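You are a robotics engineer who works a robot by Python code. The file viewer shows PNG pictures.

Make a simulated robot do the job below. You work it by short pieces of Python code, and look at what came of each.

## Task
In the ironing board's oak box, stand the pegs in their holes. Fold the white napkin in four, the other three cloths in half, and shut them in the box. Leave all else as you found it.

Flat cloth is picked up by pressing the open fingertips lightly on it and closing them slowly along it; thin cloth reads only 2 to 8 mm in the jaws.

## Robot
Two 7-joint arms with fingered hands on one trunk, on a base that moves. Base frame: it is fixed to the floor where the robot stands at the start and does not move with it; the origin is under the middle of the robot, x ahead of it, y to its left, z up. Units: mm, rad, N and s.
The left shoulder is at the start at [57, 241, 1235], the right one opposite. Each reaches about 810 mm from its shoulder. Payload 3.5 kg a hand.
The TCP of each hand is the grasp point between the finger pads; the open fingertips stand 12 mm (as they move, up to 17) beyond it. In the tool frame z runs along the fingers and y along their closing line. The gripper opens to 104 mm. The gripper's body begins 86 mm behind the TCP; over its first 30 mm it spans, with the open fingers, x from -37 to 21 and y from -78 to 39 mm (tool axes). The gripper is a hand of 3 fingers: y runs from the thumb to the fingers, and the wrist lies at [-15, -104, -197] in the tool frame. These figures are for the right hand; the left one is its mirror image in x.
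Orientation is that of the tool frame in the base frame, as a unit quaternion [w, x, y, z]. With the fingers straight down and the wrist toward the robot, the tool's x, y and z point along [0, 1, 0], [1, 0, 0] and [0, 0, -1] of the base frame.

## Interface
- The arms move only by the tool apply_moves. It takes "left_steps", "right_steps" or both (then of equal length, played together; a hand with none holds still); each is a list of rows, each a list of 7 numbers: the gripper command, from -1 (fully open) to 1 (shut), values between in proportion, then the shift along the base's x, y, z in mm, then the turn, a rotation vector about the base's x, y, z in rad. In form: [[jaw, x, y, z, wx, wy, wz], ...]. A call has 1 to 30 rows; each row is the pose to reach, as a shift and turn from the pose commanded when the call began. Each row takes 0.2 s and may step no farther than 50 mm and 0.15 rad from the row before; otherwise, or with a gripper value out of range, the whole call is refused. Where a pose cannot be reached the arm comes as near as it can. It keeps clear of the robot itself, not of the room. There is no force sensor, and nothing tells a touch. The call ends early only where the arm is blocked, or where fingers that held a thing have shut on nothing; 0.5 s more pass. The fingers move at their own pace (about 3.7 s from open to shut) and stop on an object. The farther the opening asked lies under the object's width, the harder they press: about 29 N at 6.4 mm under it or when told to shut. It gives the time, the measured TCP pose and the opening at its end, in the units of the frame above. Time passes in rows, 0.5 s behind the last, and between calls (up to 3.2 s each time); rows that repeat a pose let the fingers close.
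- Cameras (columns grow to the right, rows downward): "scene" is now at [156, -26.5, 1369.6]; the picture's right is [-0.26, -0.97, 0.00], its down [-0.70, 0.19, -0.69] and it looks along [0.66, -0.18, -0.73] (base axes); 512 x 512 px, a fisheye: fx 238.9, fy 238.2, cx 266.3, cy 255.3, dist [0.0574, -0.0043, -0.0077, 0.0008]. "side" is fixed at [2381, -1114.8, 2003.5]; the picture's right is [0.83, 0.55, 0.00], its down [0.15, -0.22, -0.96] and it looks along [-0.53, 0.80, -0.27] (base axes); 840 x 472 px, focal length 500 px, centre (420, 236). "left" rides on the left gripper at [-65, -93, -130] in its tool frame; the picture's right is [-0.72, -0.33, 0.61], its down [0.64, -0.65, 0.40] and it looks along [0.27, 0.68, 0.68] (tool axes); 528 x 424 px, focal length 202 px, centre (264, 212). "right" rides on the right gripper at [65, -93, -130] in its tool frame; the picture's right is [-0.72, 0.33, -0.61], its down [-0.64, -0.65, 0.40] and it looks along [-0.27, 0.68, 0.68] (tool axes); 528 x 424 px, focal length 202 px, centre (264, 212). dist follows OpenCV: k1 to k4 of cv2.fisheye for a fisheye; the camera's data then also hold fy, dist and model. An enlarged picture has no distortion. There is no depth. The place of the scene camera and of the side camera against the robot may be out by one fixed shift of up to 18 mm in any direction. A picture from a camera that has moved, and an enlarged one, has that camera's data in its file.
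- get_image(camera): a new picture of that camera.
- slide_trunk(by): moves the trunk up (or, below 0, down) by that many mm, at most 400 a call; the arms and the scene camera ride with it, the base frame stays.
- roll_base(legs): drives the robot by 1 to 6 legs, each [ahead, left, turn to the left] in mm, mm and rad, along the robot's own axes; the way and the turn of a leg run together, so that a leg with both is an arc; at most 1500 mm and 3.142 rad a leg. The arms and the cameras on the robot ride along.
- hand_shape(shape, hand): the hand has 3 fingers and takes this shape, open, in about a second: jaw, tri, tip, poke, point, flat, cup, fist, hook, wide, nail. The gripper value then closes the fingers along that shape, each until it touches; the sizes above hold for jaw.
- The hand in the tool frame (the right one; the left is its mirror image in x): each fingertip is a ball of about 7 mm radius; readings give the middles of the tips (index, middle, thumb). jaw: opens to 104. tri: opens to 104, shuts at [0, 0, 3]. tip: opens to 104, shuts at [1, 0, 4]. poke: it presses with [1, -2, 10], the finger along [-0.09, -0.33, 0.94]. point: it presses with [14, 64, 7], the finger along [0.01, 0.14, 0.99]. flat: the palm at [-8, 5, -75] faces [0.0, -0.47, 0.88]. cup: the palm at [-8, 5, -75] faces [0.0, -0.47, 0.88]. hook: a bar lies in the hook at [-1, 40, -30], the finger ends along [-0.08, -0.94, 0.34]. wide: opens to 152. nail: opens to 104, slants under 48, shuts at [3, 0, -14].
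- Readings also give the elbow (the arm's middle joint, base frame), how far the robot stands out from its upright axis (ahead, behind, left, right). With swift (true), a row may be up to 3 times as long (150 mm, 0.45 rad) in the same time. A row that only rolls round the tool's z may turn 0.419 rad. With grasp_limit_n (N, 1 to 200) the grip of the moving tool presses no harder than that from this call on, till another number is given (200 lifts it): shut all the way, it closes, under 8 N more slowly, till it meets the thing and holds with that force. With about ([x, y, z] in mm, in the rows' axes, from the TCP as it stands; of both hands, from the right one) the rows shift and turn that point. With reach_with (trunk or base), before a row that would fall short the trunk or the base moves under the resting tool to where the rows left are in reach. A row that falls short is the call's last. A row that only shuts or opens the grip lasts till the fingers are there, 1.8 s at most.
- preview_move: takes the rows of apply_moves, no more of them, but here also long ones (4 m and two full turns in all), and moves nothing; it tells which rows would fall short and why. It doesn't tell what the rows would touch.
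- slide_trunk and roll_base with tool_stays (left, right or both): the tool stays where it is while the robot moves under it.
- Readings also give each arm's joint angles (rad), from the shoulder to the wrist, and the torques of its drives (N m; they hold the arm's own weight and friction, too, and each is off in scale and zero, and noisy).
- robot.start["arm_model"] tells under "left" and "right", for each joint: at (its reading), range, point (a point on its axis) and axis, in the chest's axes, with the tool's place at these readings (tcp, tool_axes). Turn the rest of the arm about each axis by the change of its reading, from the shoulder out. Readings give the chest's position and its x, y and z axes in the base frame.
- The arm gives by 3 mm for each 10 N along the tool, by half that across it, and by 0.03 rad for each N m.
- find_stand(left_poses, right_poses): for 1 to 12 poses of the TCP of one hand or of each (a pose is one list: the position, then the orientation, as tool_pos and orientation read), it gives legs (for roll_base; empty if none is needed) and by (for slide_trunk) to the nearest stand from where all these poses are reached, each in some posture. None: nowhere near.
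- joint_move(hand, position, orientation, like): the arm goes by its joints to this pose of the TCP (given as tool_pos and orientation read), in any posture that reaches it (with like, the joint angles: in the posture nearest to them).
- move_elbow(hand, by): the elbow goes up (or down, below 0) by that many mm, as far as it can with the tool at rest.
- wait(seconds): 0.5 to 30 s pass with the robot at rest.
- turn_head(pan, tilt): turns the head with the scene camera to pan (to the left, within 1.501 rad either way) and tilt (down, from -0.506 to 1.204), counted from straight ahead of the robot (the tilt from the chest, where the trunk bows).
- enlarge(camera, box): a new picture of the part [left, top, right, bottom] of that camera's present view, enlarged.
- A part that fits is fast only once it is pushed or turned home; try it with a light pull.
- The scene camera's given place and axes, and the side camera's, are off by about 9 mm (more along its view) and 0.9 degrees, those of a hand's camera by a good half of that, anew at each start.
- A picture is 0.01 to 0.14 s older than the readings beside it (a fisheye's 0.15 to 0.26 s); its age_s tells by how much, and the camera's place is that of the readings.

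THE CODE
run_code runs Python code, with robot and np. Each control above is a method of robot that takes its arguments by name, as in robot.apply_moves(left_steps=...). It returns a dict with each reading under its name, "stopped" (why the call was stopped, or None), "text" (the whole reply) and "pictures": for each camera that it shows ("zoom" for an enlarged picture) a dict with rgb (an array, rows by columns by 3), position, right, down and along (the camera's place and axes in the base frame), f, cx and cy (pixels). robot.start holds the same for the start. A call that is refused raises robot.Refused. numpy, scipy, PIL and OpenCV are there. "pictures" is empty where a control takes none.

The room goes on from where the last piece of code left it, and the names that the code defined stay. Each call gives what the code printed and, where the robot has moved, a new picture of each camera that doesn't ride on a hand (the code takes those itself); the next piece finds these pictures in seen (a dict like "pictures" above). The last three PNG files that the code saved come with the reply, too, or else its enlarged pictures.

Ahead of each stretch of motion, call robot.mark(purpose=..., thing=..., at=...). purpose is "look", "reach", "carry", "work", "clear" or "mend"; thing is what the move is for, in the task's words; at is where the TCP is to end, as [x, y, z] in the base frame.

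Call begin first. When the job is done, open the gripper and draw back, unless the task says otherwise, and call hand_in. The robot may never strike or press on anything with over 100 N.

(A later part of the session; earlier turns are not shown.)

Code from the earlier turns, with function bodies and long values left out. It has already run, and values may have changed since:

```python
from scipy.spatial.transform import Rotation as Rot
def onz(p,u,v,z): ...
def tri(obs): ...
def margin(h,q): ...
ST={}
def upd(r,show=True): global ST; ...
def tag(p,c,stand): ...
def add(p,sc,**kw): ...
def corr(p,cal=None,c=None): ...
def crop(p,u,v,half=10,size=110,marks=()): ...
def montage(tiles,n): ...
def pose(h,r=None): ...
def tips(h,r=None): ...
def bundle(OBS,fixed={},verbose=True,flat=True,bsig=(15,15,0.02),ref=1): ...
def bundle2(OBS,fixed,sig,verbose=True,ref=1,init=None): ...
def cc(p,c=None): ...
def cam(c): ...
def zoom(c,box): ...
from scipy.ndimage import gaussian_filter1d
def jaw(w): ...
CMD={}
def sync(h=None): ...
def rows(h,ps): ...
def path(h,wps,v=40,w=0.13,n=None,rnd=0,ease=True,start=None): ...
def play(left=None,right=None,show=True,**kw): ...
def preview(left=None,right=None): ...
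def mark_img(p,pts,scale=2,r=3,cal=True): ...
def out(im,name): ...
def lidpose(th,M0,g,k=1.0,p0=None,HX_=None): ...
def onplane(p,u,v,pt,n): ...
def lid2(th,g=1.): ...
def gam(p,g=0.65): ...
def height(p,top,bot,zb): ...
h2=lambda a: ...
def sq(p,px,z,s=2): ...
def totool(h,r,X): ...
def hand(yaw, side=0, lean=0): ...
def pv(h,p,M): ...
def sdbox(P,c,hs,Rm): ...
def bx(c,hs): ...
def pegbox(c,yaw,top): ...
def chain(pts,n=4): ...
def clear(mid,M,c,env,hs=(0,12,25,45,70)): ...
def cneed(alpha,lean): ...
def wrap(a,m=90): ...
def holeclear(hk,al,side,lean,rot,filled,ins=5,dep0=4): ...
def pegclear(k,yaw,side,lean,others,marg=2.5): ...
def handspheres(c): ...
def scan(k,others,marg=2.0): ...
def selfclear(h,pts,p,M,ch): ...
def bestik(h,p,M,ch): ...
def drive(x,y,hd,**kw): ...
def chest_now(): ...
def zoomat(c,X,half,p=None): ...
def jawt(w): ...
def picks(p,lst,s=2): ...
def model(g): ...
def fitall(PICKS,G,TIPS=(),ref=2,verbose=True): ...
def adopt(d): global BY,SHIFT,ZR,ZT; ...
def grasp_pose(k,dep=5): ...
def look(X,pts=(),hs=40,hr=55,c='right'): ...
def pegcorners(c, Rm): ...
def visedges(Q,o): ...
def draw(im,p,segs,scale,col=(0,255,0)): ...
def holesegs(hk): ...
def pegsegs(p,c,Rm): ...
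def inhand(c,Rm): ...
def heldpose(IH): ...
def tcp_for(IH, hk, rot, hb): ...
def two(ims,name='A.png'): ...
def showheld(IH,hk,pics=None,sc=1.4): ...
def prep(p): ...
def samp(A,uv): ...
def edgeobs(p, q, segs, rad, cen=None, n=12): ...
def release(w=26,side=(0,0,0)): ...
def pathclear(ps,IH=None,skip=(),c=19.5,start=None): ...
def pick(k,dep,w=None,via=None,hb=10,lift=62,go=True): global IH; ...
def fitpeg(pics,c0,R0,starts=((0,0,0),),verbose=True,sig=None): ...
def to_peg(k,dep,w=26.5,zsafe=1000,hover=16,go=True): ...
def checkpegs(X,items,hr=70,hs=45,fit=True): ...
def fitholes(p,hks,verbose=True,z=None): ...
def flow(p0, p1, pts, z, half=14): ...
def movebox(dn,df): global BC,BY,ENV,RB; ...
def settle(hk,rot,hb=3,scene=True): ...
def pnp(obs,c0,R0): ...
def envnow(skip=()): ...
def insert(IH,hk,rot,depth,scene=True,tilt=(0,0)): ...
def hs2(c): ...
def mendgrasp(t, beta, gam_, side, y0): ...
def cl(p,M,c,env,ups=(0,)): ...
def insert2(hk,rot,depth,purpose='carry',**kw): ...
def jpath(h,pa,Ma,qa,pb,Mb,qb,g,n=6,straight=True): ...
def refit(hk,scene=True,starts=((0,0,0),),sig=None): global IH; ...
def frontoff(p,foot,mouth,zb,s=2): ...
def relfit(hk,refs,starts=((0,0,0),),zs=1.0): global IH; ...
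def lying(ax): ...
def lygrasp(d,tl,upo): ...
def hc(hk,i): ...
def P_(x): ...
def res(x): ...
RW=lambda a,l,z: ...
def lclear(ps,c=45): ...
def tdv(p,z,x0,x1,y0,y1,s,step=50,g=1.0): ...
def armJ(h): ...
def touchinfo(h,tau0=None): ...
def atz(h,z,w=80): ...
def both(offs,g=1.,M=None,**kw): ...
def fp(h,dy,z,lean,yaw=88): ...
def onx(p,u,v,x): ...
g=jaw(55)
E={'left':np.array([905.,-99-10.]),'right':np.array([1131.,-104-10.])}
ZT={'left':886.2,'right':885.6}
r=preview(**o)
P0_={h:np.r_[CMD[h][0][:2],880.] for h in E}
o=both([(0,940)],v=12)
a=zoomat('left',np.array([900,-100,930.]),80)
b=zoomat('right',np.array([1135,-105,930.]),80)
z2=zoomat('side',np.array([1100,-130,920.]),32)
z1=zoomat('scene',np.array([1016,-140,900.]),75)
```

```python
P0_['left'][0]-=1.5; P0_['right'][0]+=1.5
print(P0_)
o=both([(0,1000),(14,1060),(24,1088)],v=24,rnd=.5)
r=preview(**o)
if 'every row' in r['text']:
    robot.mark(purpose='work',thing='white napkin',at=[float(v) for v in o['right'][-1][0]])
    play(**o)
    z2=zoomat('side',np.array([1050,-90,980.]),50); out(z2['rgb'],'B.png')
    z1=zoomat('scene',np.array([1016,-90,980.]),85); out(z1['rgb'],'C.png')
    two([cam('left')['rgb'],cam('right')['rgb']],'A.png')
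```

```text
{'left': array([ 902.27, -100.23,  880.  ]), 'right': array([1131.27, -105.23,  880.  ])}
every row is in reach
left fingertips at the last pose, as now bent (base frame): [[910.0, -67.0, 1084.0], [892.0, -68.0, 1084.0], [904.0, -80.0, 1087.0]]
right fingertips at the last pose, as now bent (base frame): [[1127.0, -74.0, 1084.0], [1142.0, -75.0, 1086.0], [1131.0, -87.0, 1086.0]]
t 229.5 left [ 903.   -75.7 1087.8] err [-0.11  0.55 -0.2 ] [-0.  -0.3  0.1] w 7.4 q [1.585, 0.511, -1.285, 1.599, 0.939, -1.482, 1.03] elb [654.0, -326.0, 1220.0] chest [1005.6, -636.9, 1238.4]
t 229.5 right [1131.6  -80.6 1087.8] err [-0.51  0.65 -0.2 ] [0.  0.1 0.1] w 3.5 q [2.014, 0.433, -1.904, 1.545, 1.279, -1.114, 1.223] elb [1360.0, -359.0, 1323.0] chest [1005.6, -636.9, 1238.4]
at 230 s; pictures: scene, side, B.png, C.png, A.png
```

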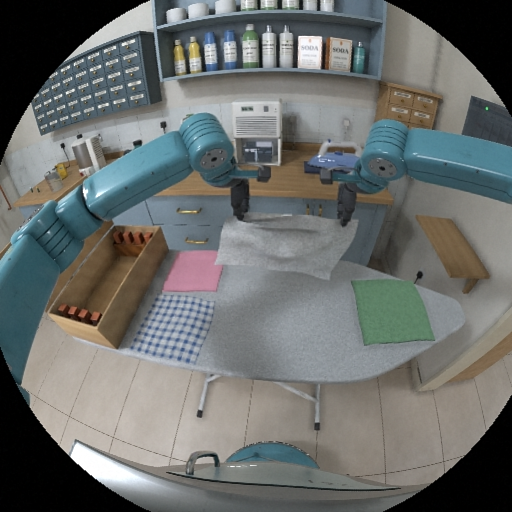

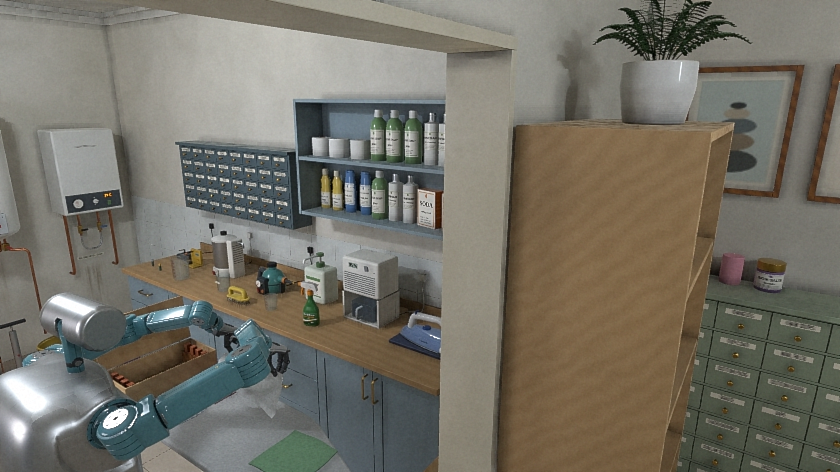

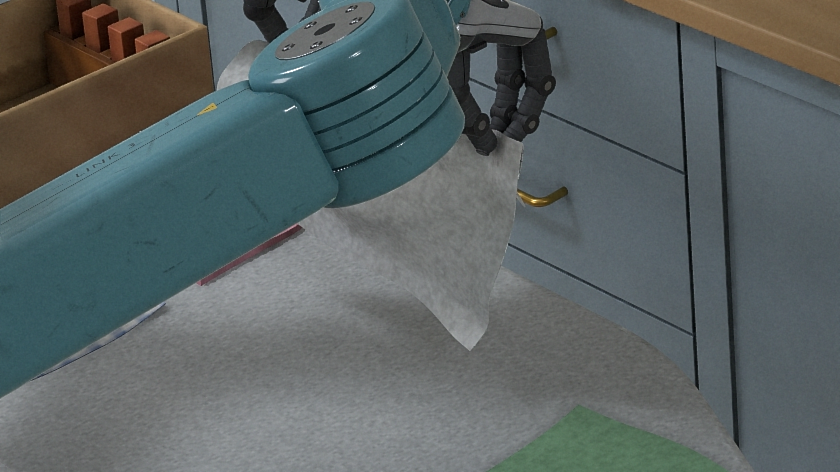

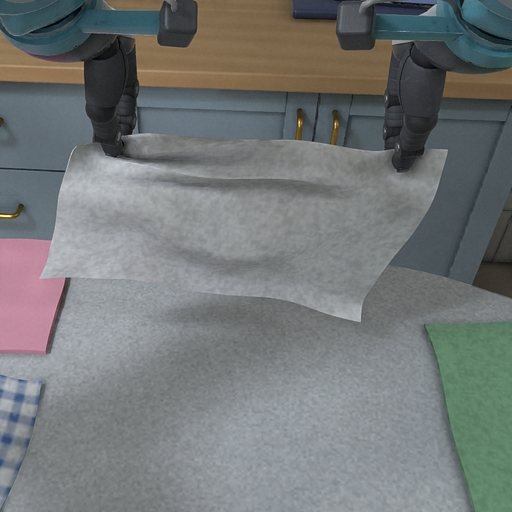

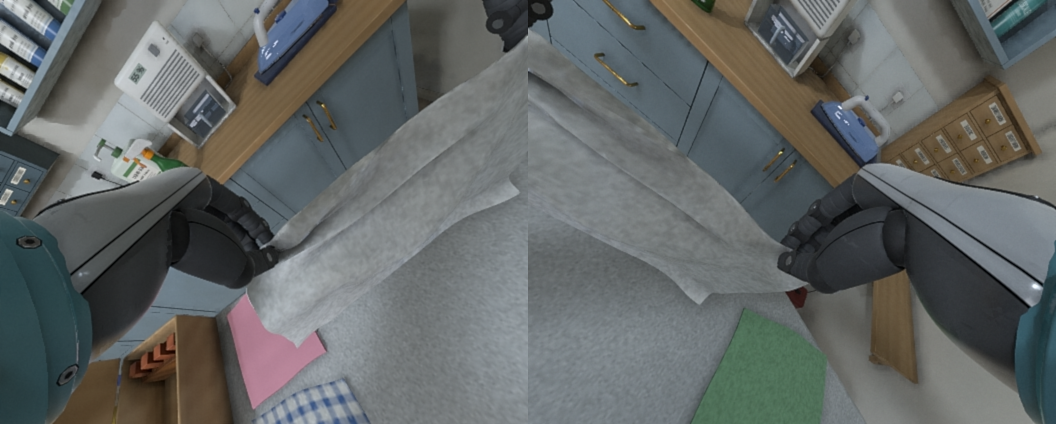

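```python
pl=cam('left'); pr=cam('right')
print('L',tri([(cc(z1),42,278),(cc(pl),298,345)]))
print('R',tri([(cc(z1),360,321),(cc(z2),470,350),(cc(pr),700-528,304),(cc(pl),519,193)]))
a=zoomat('left',np.array([905,-80,1070.]),50); b=zoomat('right',np.array([905,-80,1050.]),35)
two([a['rgb'],b['rgb']],'A.png')
c=zoomat('scene',np.array([900,-80,1050.]),35); d=zoomat('side',np.array([900,-80,1030.]),25)
out(c['rgb'],'B.png'); out(d['rgb'],'C.png')
```

```text
L (array([ 838.99, -124.98,  976.97]), array([0.75, 0.75]))
R (array([1123.15, -110.46,  921.76]), array([0.32, 0.48, 0.42, 0.39]))
at 230 s; pictures: A.png, B.png, C.png
```

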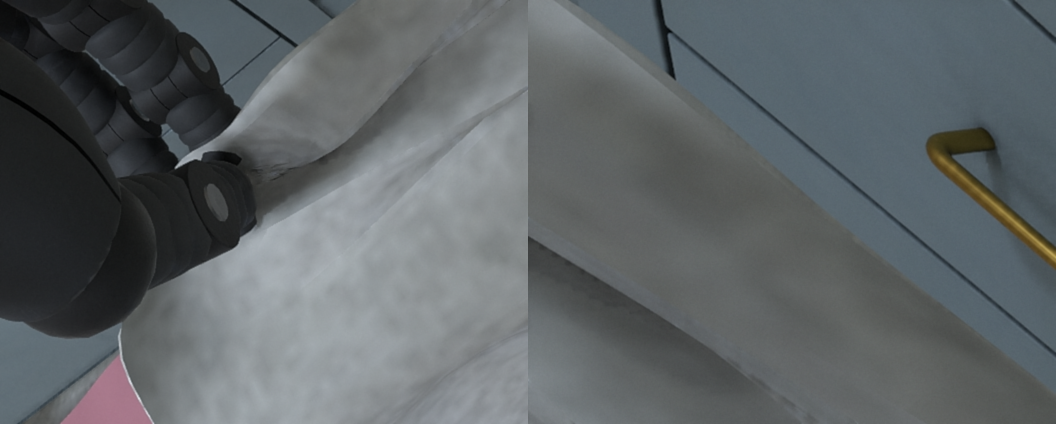

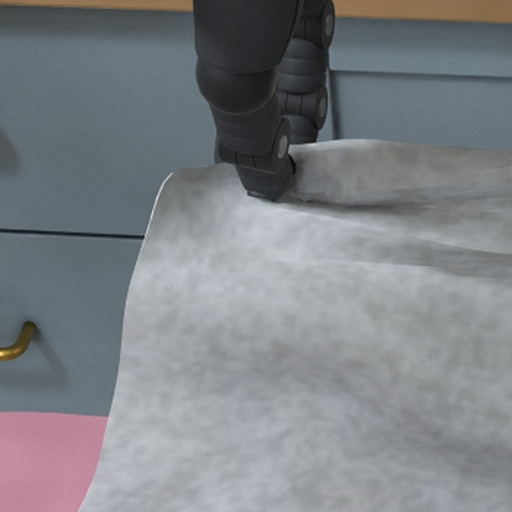

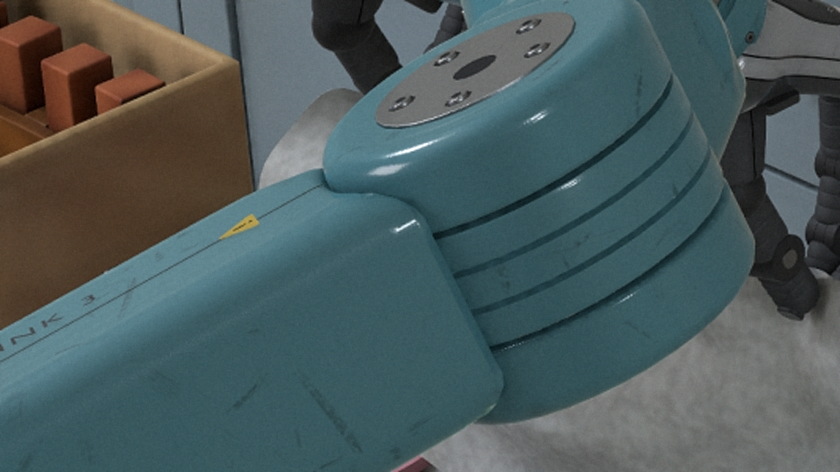

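```python
W={'left':[[np.array([905,-48,1020.]),hand(88),1.],[np.array([905,-80,1000.]),hand(87),1.],[np.array([904,-150,948.]),hand(82),1.],[np.array([905,-208,903.]),hand(78),1.]],
   'right':[[np.array([1129,-48,1067.]),hand(88),1.],[np.array([1129,-84,1043.]),hand(87),1.],[np.array([1130,-178,968.]),hand(82),1.],[np.array([1129,-255,903.]),hand(78),1.]]}
def sync_paths(W,ts,rnd=.6):
    # waypoints with common row times ts (rows); smooth, eased
    o={}
    for h,w in W.items():
        w=[CMD[h]]+list(w); t=np.r_[0,ts].astype(float); n=int(round(t[-1]))
        P=np.array([x[0] for x in w],float); G=np.array([x[2] for x in w],float); R0=w[0][1]
        RV=np.array([Rot.from_matrix(x[1]@R0.T).as_rotvec() for x in w])
        A=np.c_[P,RV,G]; tf=np.arange(0,n*20+1)/20.; F=np.array([np.interp(tf,t,A[:,j]) for j in range(7)]).T
        if rnd:
            k=min(int(4*rnd*20)+1,len(F)-1); B=np.vstack([2*F[0]-F[k:0:-1],F,2*F[-1]-F[-2:-k-2:-1]])
            S=gaussian_filter1d(B,rnd*20,axis=0,mode='nearest')[k:-k]; S[:,6]=F[:,6]; S[-1]=F[-1]; F=S
        e=min(1.5,n/2); tt=np.arange(1,n+1.)
        s=np.where(tt<e,tt**2/(2*e),np.where(tt>n-e,n-e-(n-tt)**2/(2*e),tt-e/2))/(n-e)*n
        Q=np.array([np.interp(s,tf,F[:,j]) for j in range(7)]).T
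        o[h]=[[q[:3],Rot.from_rotvec(q[3:6]).as_matrix()@R0,float(q[6])] for q in Q]
    return o
o=sync_paths(W,[5,8,14,20])
r=preview(**o)
if 'every row' in r['text']:
    robot.mark(purpose='work',thing='white napkin',at=[float(v) for v in o['right'][-1][0]])
    play(**o)
    z2=zoomat('side',np.array([1080,-170,900.]),38); out(z2['rgb'],'B.png')
    z1=zoomat('scene',np.array([1016,-160,890.]),80); out(z1['rgb'],'C.png')
    two([cam('left')['rgb'],cam('right')['rgb']],'A.png')
```

```text
every row is in reach
left fingertips at the last pose, as now bent (base frame): [[914.0, -200.0, 899.0], [896.0, -198.0, 899.0], [905.0, -211.0, 902.0]]
right fingertips at the last pose, as now bent (base frame): [[1126.0, -247.0, 899.0], [1140.0, -251.0, 901.0], [1127.0, -260.0, 901.0]]
t 234.7 left [ 905.4 -207.5  901.9] err [ 0.4  0.5 -1.1] [-0.2  0.1  0.1] w 7.1 q [1.194, 0.71, -1.497, 2.072, 0.522, -1.316, 1.283] elb [601.0, -380.0, 1122.0] chest [1005.7, -636.5, 1236.9]
t 234.7 right [1128.4 -254.4  902.2] err [-0.6  0.6 -0.8] [0.4 0.2 0.1] w 3.5 q [1.714, 0.456, -2.129, 2.166, 0.663, -1.407, 2.135] elb [1369.0, -349.0, 1231.0] chest [1005.7, -636.5, 1236.9]
at 235 s; pictures: scene, side, B.png, C.png, A.png
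```

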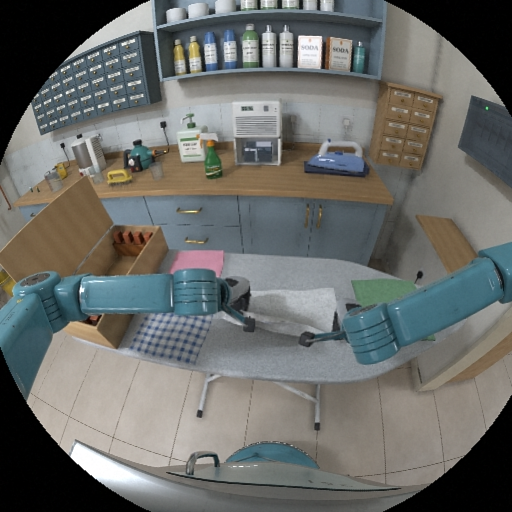

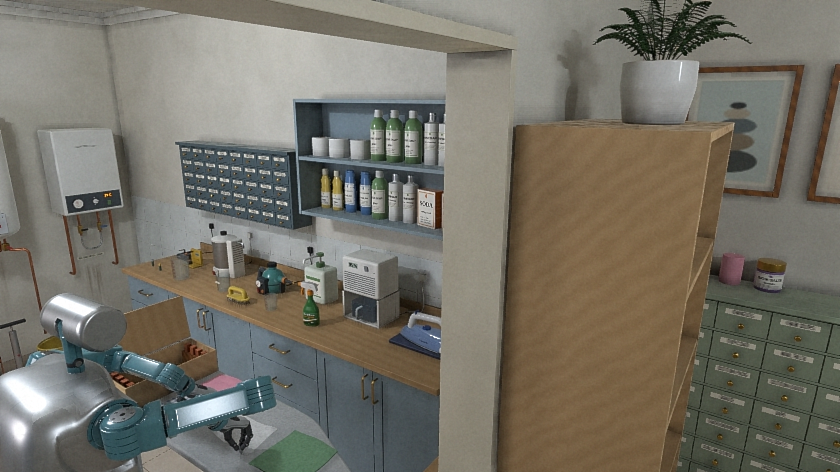

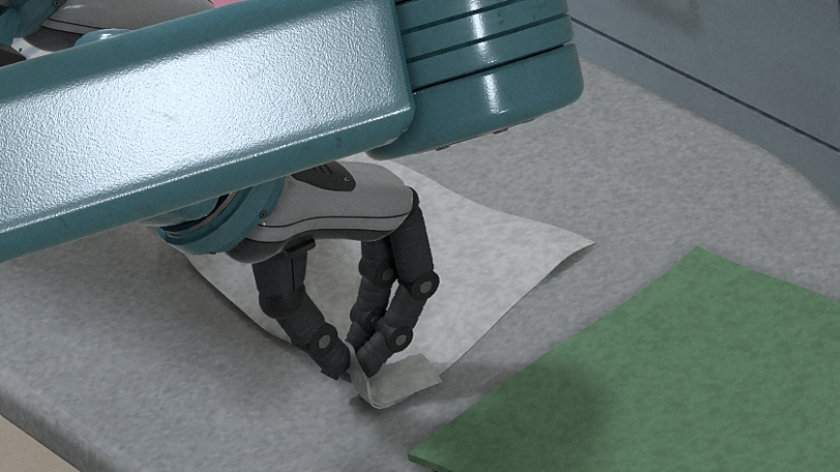

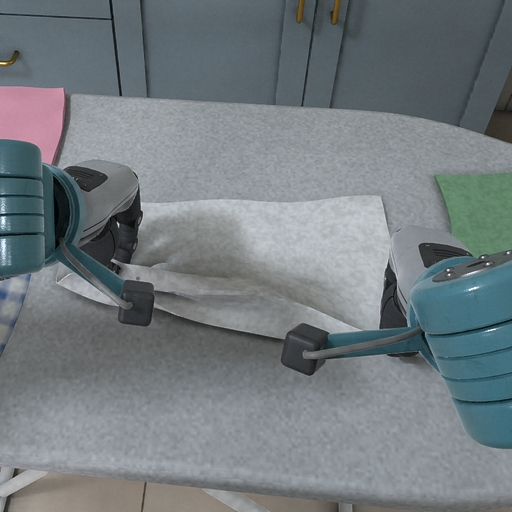

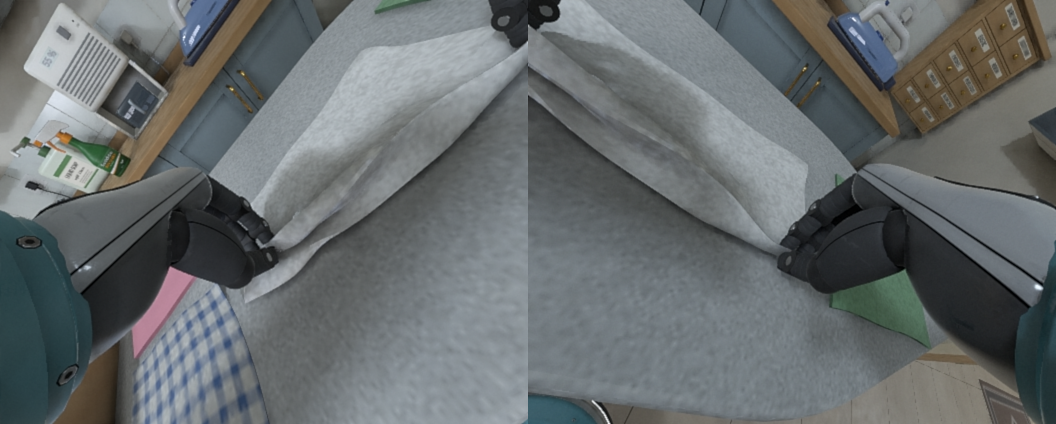

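```python
g=jaw(34)
robot.mark(purpose='clear',thing='white napkin',at=[float(v) for v in CMD['right'][0]+[0,10,50]])
o={h:[[CMD[h][0].copy(),CMD[h][1],g]] for h in('left','right')}
play(**o)
W={h:[[CMD[h][0]+[0,0,25],hand(80,0,-3),g],[CMD[h][0]+[0,12,48],hand(85,0,-10),g]] for h in('left','right')}
play(**sync_paths(W,[3,6]))
z2=zoomat('side',np.array([1080,-190,900.]),38); out(z2['rgb'],'B.png')
z1=zoomat('scene',np.array([1016,-180,890.]),80); out(z1['rgb'],'C.png')
two([cam('left')['rgb'],cam('right')['rgb']],'A.png')
```

```text
t 235.8 left [ 905.  -207.   902.2] err [ 0.   1.  -0.8] [-0.2  0.1  0.1] w 35.9 q [1.194, 0.71, -1.496, 2.072, 0.524, -1.316, 1.281] elb [600.0, -380.0, 1122.0] chest [1005.7, -636.5, 1236.9]
t 235.8 right [1128.9 -254.3  902.6] err [-0.1  0.7 -0.4] [0.4 0.1 0.1] w 35.9 q [1.716, 0.457, -2.129, 2.166, 0.665, -1.405, 2.133] elb [1370.0, -349.0, 1231.0] chest [1005.7, -636.5, 1236.9]
t 237.4 left [ 904.9 -195.   950.6] err [-0.1  1.  -0.4] [ 0.  -0.1  0.1] w 35.9 q [1.316, 0.634, -1.388, 1.957, 0.846, -1.489, 1.243] elb [620.0, -356.0, 1150.0] chest [1005.6, -636.9, 1238.4]
t 237.4 right [1128.8 -242.7  951.2] err [-0.2  0.3  0.2] [ 0.2  0.  -0.1] w 36.1 q [1.866, 0.534, -2.049, 2.096, 1.016, -1.213, 1.773] elb [1389.0, -362.0, 1275.0] chest [1005.6, -636.9, 1238.4]
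at 237 s; pictures: scene, side, B.png, C.png, A.png
```

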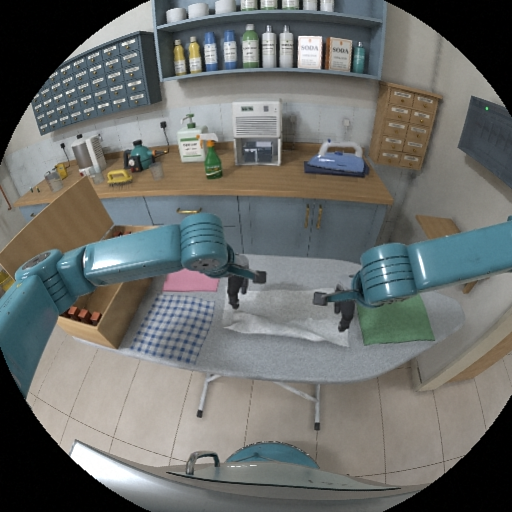

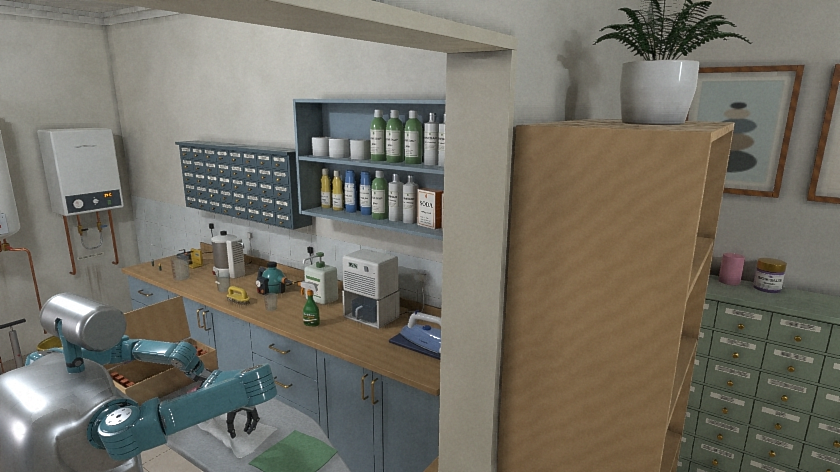

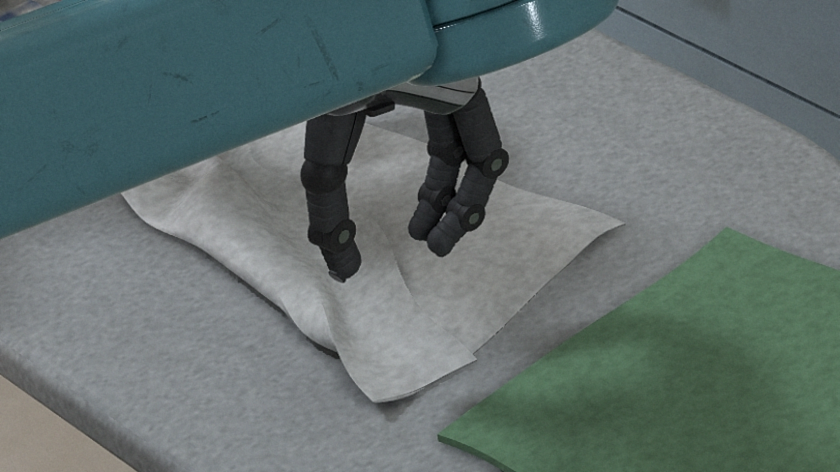

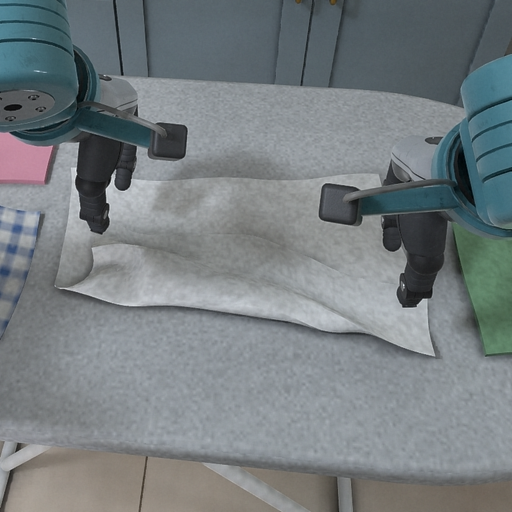

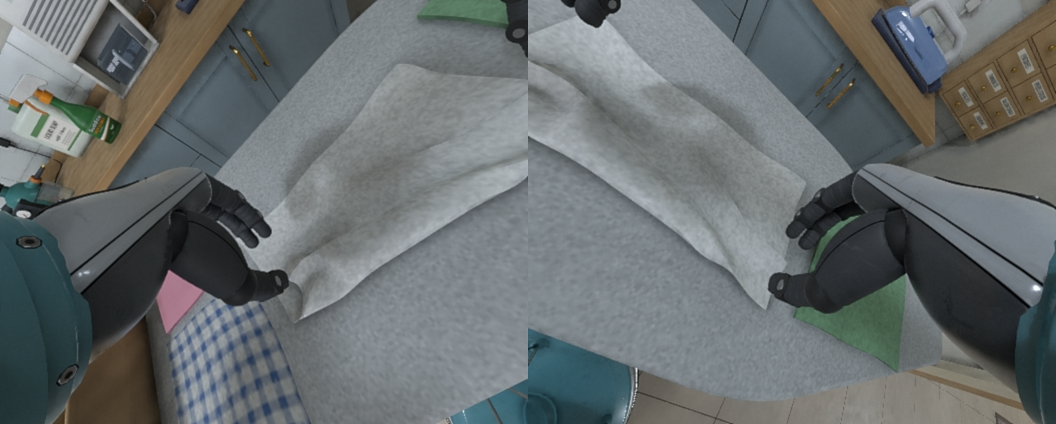

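```python
def ctr(im,lo=2,hi=99.5):
    a,b=np.percentile(im,[lo,hi]); return np.clip((im.astype(float)-a)/(b-a)*255,0,255).astype(np.uint8)
a=zoomat('left',np.array([900,-195,890.]),50); b=zoomat('right',np.array([900,-195,890.]),40)
two([ctr(a['rgb']),ctr(b['rgb'])],'A.png')
c=zoomat('scene',np.array([905,-190,885.]),28); d=zoomat('scene',np.array([1110,-220,885.]),35)
two([ctr(c['rgb']),ctr(d['rgb'])],'B.png')
out(tdv(z1,884,840,1200,-300,-80,2.5,step=25),'C.png')
```

```text
at 237 s; pictures: A.png, B.png, C.png
```

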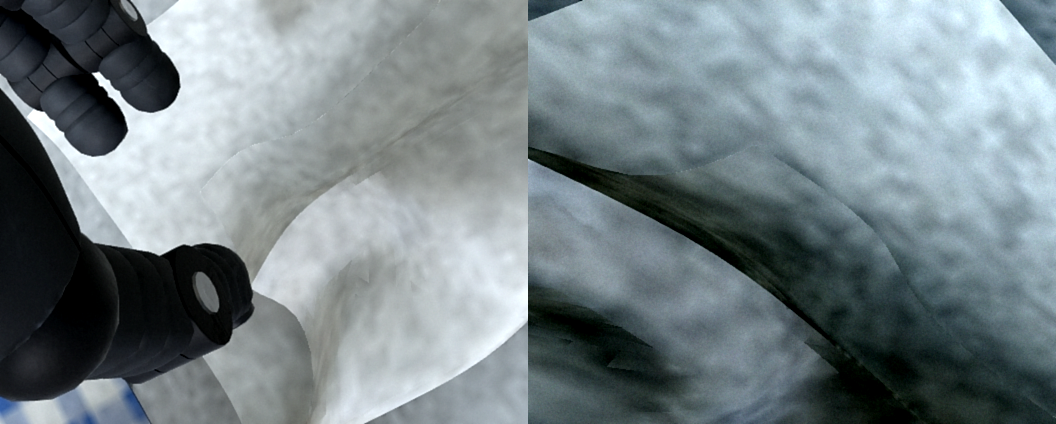

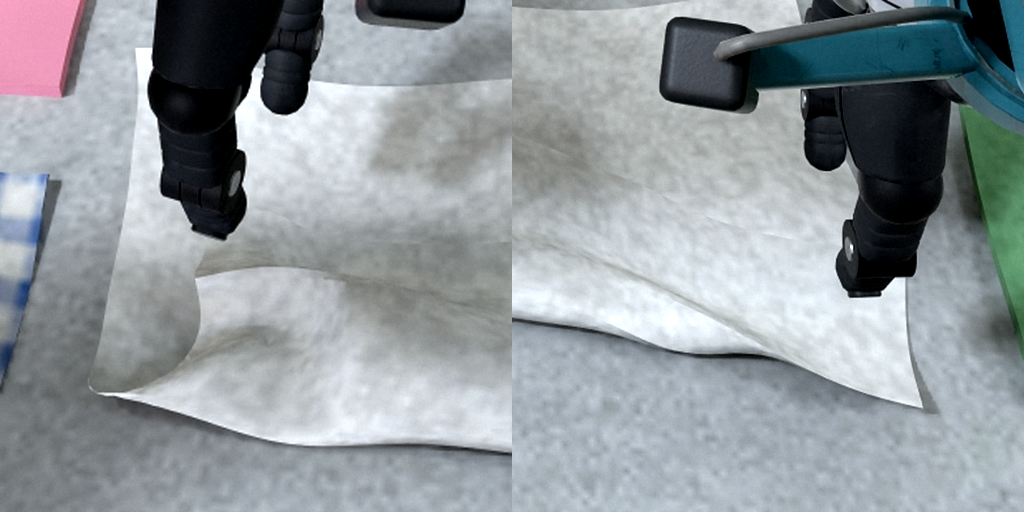

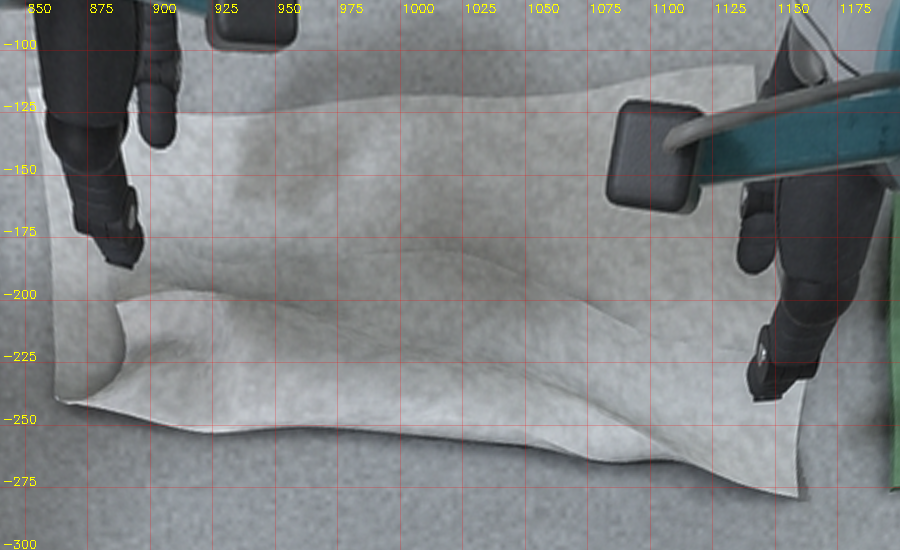

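```python
print('top L corner',tri([(cc(a),200,190),(cc(b),757-528,143)]))
for u,v in[(235,153),(320,118),(385,55),(440,2)]: print(onz(cc(a),u,v,883))
print('ridge',tri([(cc(a),254,290),(cc(c),197,278)]))
print('top R corner',onz(cc(z2),476,361,884),'edge',onz(cc(z2),412,300,884),'fold R',onz(cc(z2),375,402,885))
print('bottom R',onz(cc(z2),624,224,883),tri([(cc(z2),624,224),(cc(z1),378,173)]),'bottom L',onz(cc(c),136,48,882))
e=zoomat('right',np.array([1130,-225,885.]),60); out(ctr(e['rgb'],20),'A.png')
```

```text
top L corner (array([ 884.56, -173.19,  879.01]), array([0.1, 0.1]))
[ 900.97 -174.1   883.  ]
[ 926.25 -183.58  883.  ]
[ 950.56 -182.93  883.  ]
[ 970.31 -182.47  883.  ]
ridge (array([ 890.46, -212.43,  901.99]), array([0.44, 0.44]))
top R corner [1170.02 -227.65  884.  ] edge [1101.84 -214.4   884.  ] fold R [1153.15 -277.85  885.  ]
bottom R [1145.93 -105.59  883.  ] (array([1142.33, -102.17,  880.11]), array([0.6, 0.6])) bottom L [ 850.51 -113.02  882.  ]
at 237 s; pictures: A.png
```

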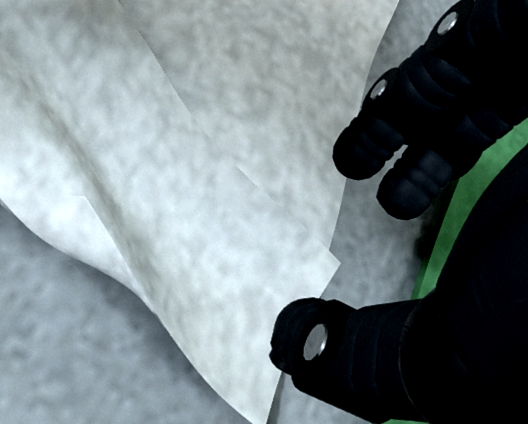

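```python
g=jaw(36); FO=np.array([0,25.6,4.1])
def fq(xy,z,yaw,lean,gg=None):
    M=hand(yaw,0,lean); return [np.r_[xy,z]-M@FO,M,g if gg is None else gg]
S={'left':np.array([914.,-189]),'right':np.array([1135.,-230])}; ZT={'left':888.2,'right':887.5}
W={h:[fq(S[h],908,79,-18),fq(S[h],ZT[h],79,-18)] for h in S}
o=sync_paths(W,[4,8],rnd=.4)
r=preview(**o)
if 'every row' in r['text']:
    robot.mark(purpose='reach',thing='white napkin',at=[float(v) for v in o['right'][-1][0]])
    play(**o)
    for h in S: touchinfo(h); print(tips(h).round(1))
    a=zoomat('left',np.array([910,-190,885.]),60); b=zoomat('right',np.array([1135,-230,885.]),60)
    two([ctr(a['rgb'],20),ctr(b['rgb'],20)],'A.png'); z2=zoomat('side',np.array([1100,-200,890.]),28); out(z2['rgb'],'B.png')
```

```text
every row is in reach
left fingertips at the last pose, as now bent (base frame): [[920.0, -191.0, 888.0], [903.0, -188.0, 888.0], [905.0, -235.0, 905.0]]
right fingertips at the last pose, as now bent (base frame): [[1129.0, -230.0, 889.0], [1146.0, -233.0, 888.0], [1126.0, -276.0, 904.0]]
t 239.5 left [ 909.3 -210.6  899.6] err [-0.3   1.06 -0.41] [ 0.3 -0.3 -0. ] w 37.5 q [1.269, 0.6, -1.447, 1.84, 0.923, -1.393, 1.1] elb [629.0, -356.0, 1134.0] chest [1005.7, -636.7, 1237.3]
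t 239.5 right [1130.8 -251.8  899.1] err [ 0.2   0.86 -0.21] [ 0.4 -0.2 -0. ] w 37.5 q [1.759, 0.497, -2.079, 1.969, 1.084, -1.162, 1.789] elb [1380.0, -354.0, 1245.0] chest [1005.7, -636.7, 1237.3]
left cmd z 900.0 err -0.41 tips z [888.7 888.8 905.3]
[[ 919.4 -190.2  888.7]
 [ 902.4 -185.6  888.8]
 [ 904.1 -236.   905.3]]
right cmd z 899.3 err -0.21 tips z [889.1 887.7 903.6]
[[1129.7 -227.8  889.1]
 [1145.  -231.6  887.7]
 [1125.9 -277.1  903.6]]
at 239 s; pictures: scene, side, A.png, B.png
```

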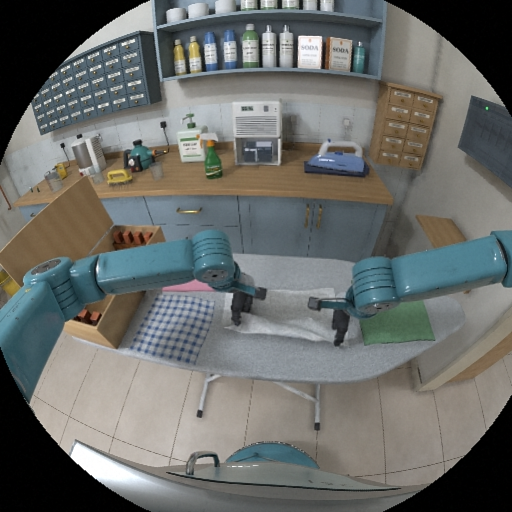

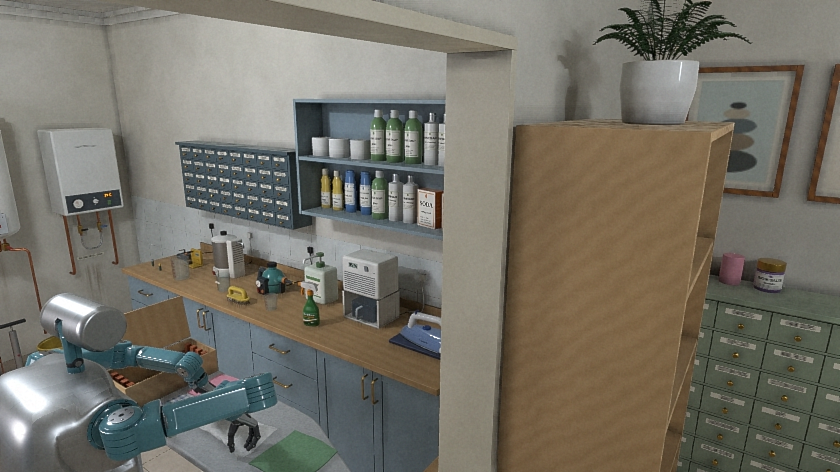

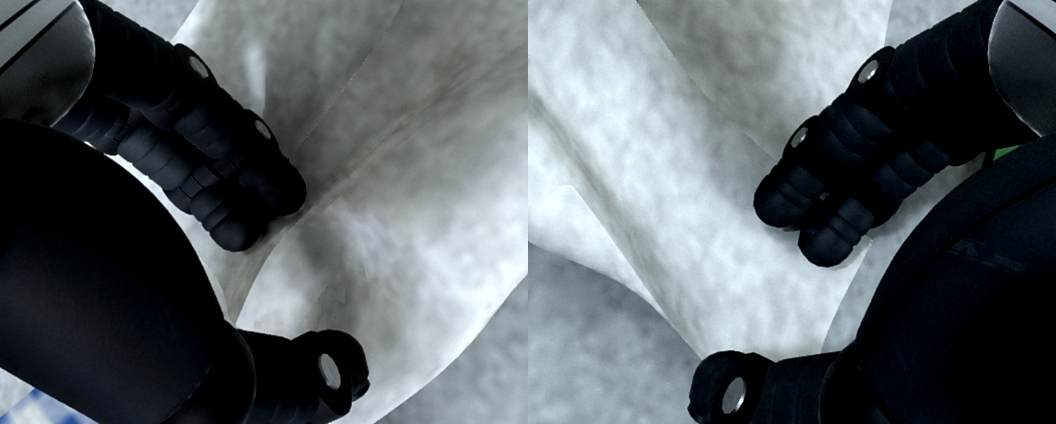

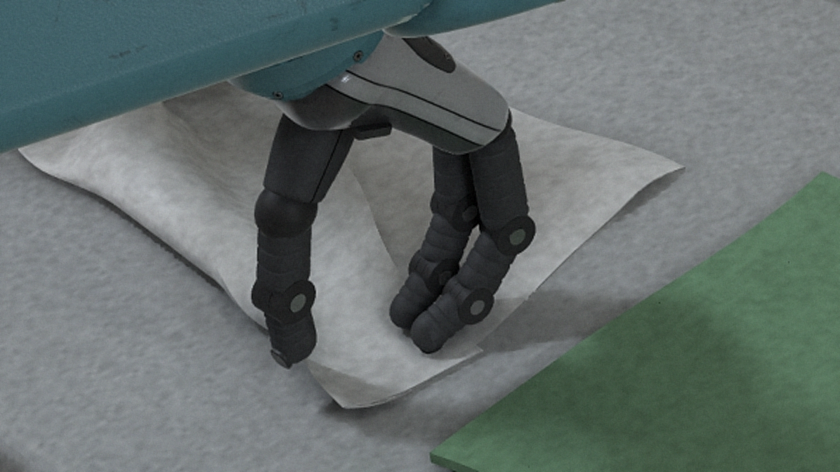

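```python
ZT={'left':887.2,'right':886.6}
G_={'left':np.array([881.,-122]),'right':np.array([1111.,-112])}
def lerp(a,b,t): return a+(b-a)*t
W={h:[fq(lerp(S[h],G_[h],.02),ZT[h],79,-18),fq(lerp(S[h],G_[h],.36),ZT[h],83,-18)] for h in S}
o=sync_paths(W,[1.5,7],rnd=0)
robot.mark(purpose='work',thing='white napkin',at=[float(v) for v in fq(G_['right'],887,92,-18)[0]])
play(**o)
for h in S: touchinfo(h); print(tips(h).round(1))
a=zoomat('left',np.array([910,-160,885.]),90); b=zoomat('right',np.array([1125,-180,885.]),90)
two([ctr(a['rgb'],20),ctr(b['rgb'],20)],'A.png'); z2=zoomat('side',np.array([1100,-180,890.]),28); out(z2['rgb'],'B.png')
z1=zoomat('scene',np.array([1016,-180,890.]),80); out(tdv(z1,884,840,1200,-300,-60,2.5,step=25),'C.png')
```

```text
t 241.3 left [ 899.9 -188.1  899.8] err [ 0.59 -0.31  0.79] [-0.  -0.3 -0.3] w 38.2 q [1.274, 0.59, -1.426, 1.751, 0.942, -1.384, 1.086] elb [632.0, -354.0, 1135.0] chest [1005.8, -637.3, 1237.2]
t 241.3 right [1123.1 -210.2  899.3] err [-0.45  0.23  0.89] [ 0.1  0.1 -0.1] w 38.0 q [1.74, 0.449, -2.046, 1.78, 1.164, -1.093, 1.576] elb [1366.0, -348.0, 1241.0] chest [1005.8, -637.3, 1237.2]
left cmd z 899.0 err 0.79 tips z [888.7 888.9 905.7]
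[[ 908.2 -167.2  888.7]
 [ 891.4 -163.7  888.9]
 [ 896.4 -213.7  905.7]]
right cmd z 898.4 err 0.89 tips z [887.5 887.7 903.9]
[[1119.9 -187.6  887.5]
 [1135.9 -189.1  887.7]
 [1119.9 -235.7  903.9]]
at 241 s; pictures: scene, side, A.png, B.png, C.png
```

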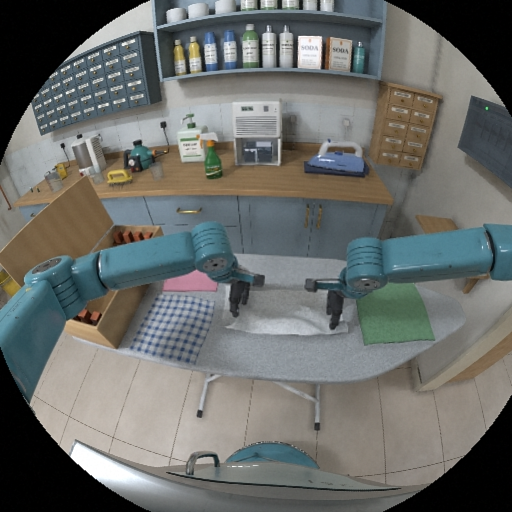

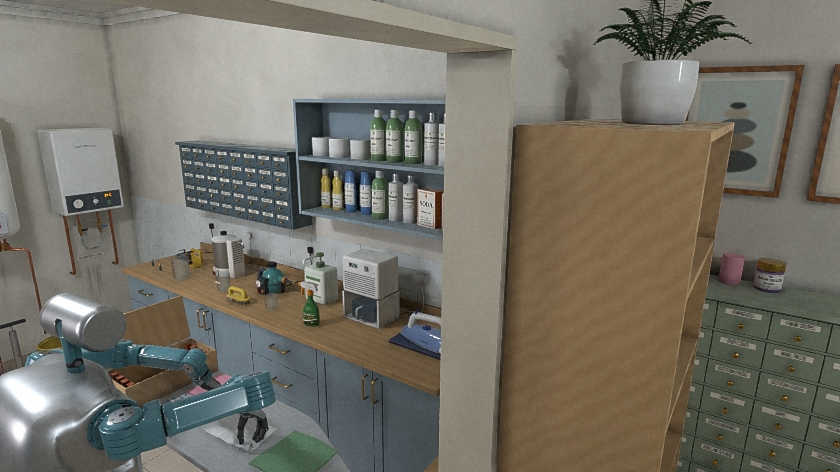

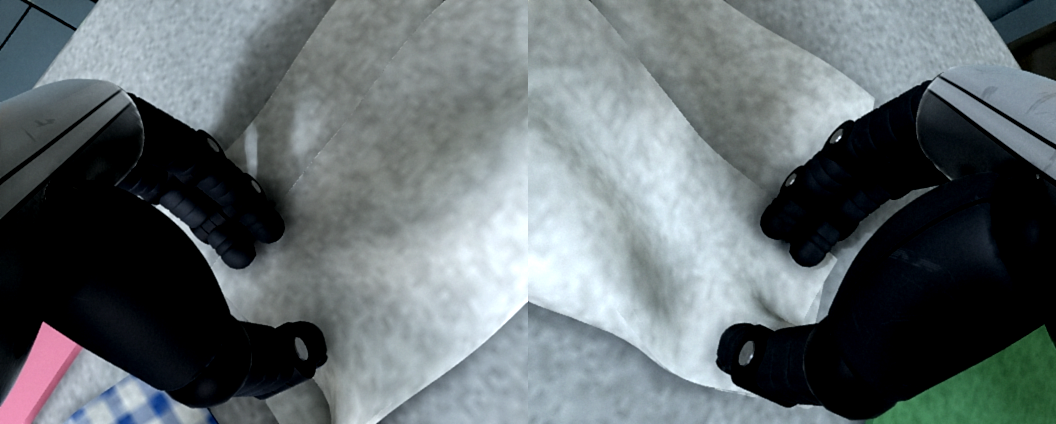

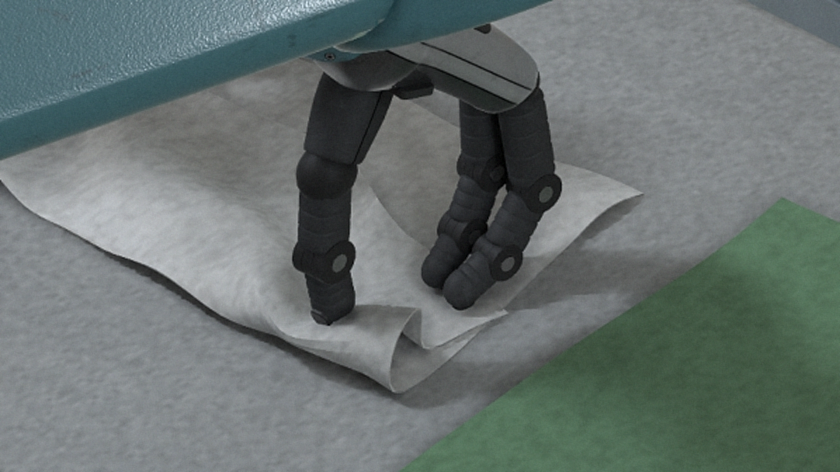

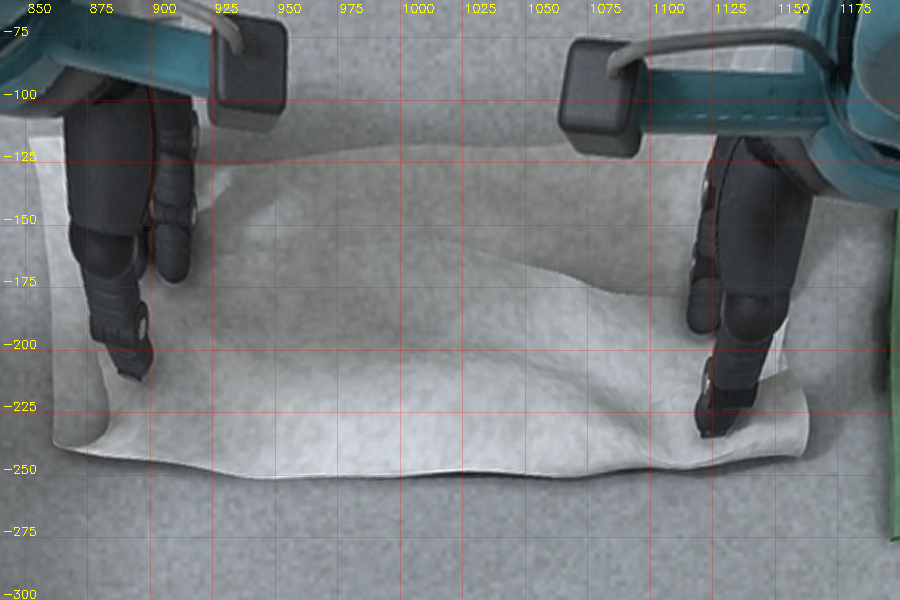

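```python
W={h:[fq(lerp(S[h],G_[h],.55),ZT[h],86,-23),fq(G_[h],ZT[h],92,-23)] for h in S}
o=sync_paths(W,[3.5,11],rnd=0)
r=preview(**o)
if 'every row' in r['text']:
    play(**o)
    for h in S: touchinfo(h); print(tips(h).round(1))
    a=zoomat('left',np.array([890,-140,885.]),90); b=zoomat('right',np.array([1110,-140,885.]),90)
    two([ctr(a['rgb'],20),ctr(b['rgb'],20)],'A.png'); z2=zoomat('side',np.array([1100,-160,890.]),28); out(z2['rgb'],'B.png')
    z1=zoomat('scene',np.array([1000,-170,890.]),80); out(tdv(z1,884,820,1180,-300,-60,2.5,step=25),'C.png')
```

```text
every row is in reach
left fingertips at the last pose, as now bent (base frame): [[887.0, -122.0, 887.0], [870.0, -122.0, 887.0], [883.0, -168.0, 909.0]]
right fingertips at the last pose, as now bent (base frame): [[1105.0, -111.0, 886.0], [1122.0, -112.0, 887.0], [1113.0, -159.0, 907.0]]
t 243.8 left [ 882.5 -144.3  902. ] err [ 0.73 -0.35  1.02] [ 0.2 -0.4 -0.3] w 37.7 q [1.306, 0.518, -1.377, 1.48, 1.044, -1.408, 1.025] elb [652.0, -343.0, 1140.0] chest [1005.8, -637.2, 1236.7]
t 243.8 right [1111.7 -134.   901.7] err [-0.07 -0.05  1.32] [0.2 0.2 0.1] w 36.8 q [1.667, 0.286, -1.957, 1.271, 1.466, -1.051, 0.983] elb [1319.0, -332.0, 1222.0] chest [1005.8, -637.2, 1236.7]
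left cmd z 901.0 err 1.02 tips z [889.  889.1 910. ]
[[ 887.5 -123.4  889. ]
 [ 870.3 -122.5  889.1]
 [ 883.  -169.6  910. ]]
right cmd z 900.4 err 1.32 tips z [888.  888.2 908.5]
[[1105.  -113.3  888. ]
 [1121.  -112.2  888.2]
 [1112.6 -159.2  908.5]]
at 244 s; pictures: scene, side, A.png, B.png, C.png
```

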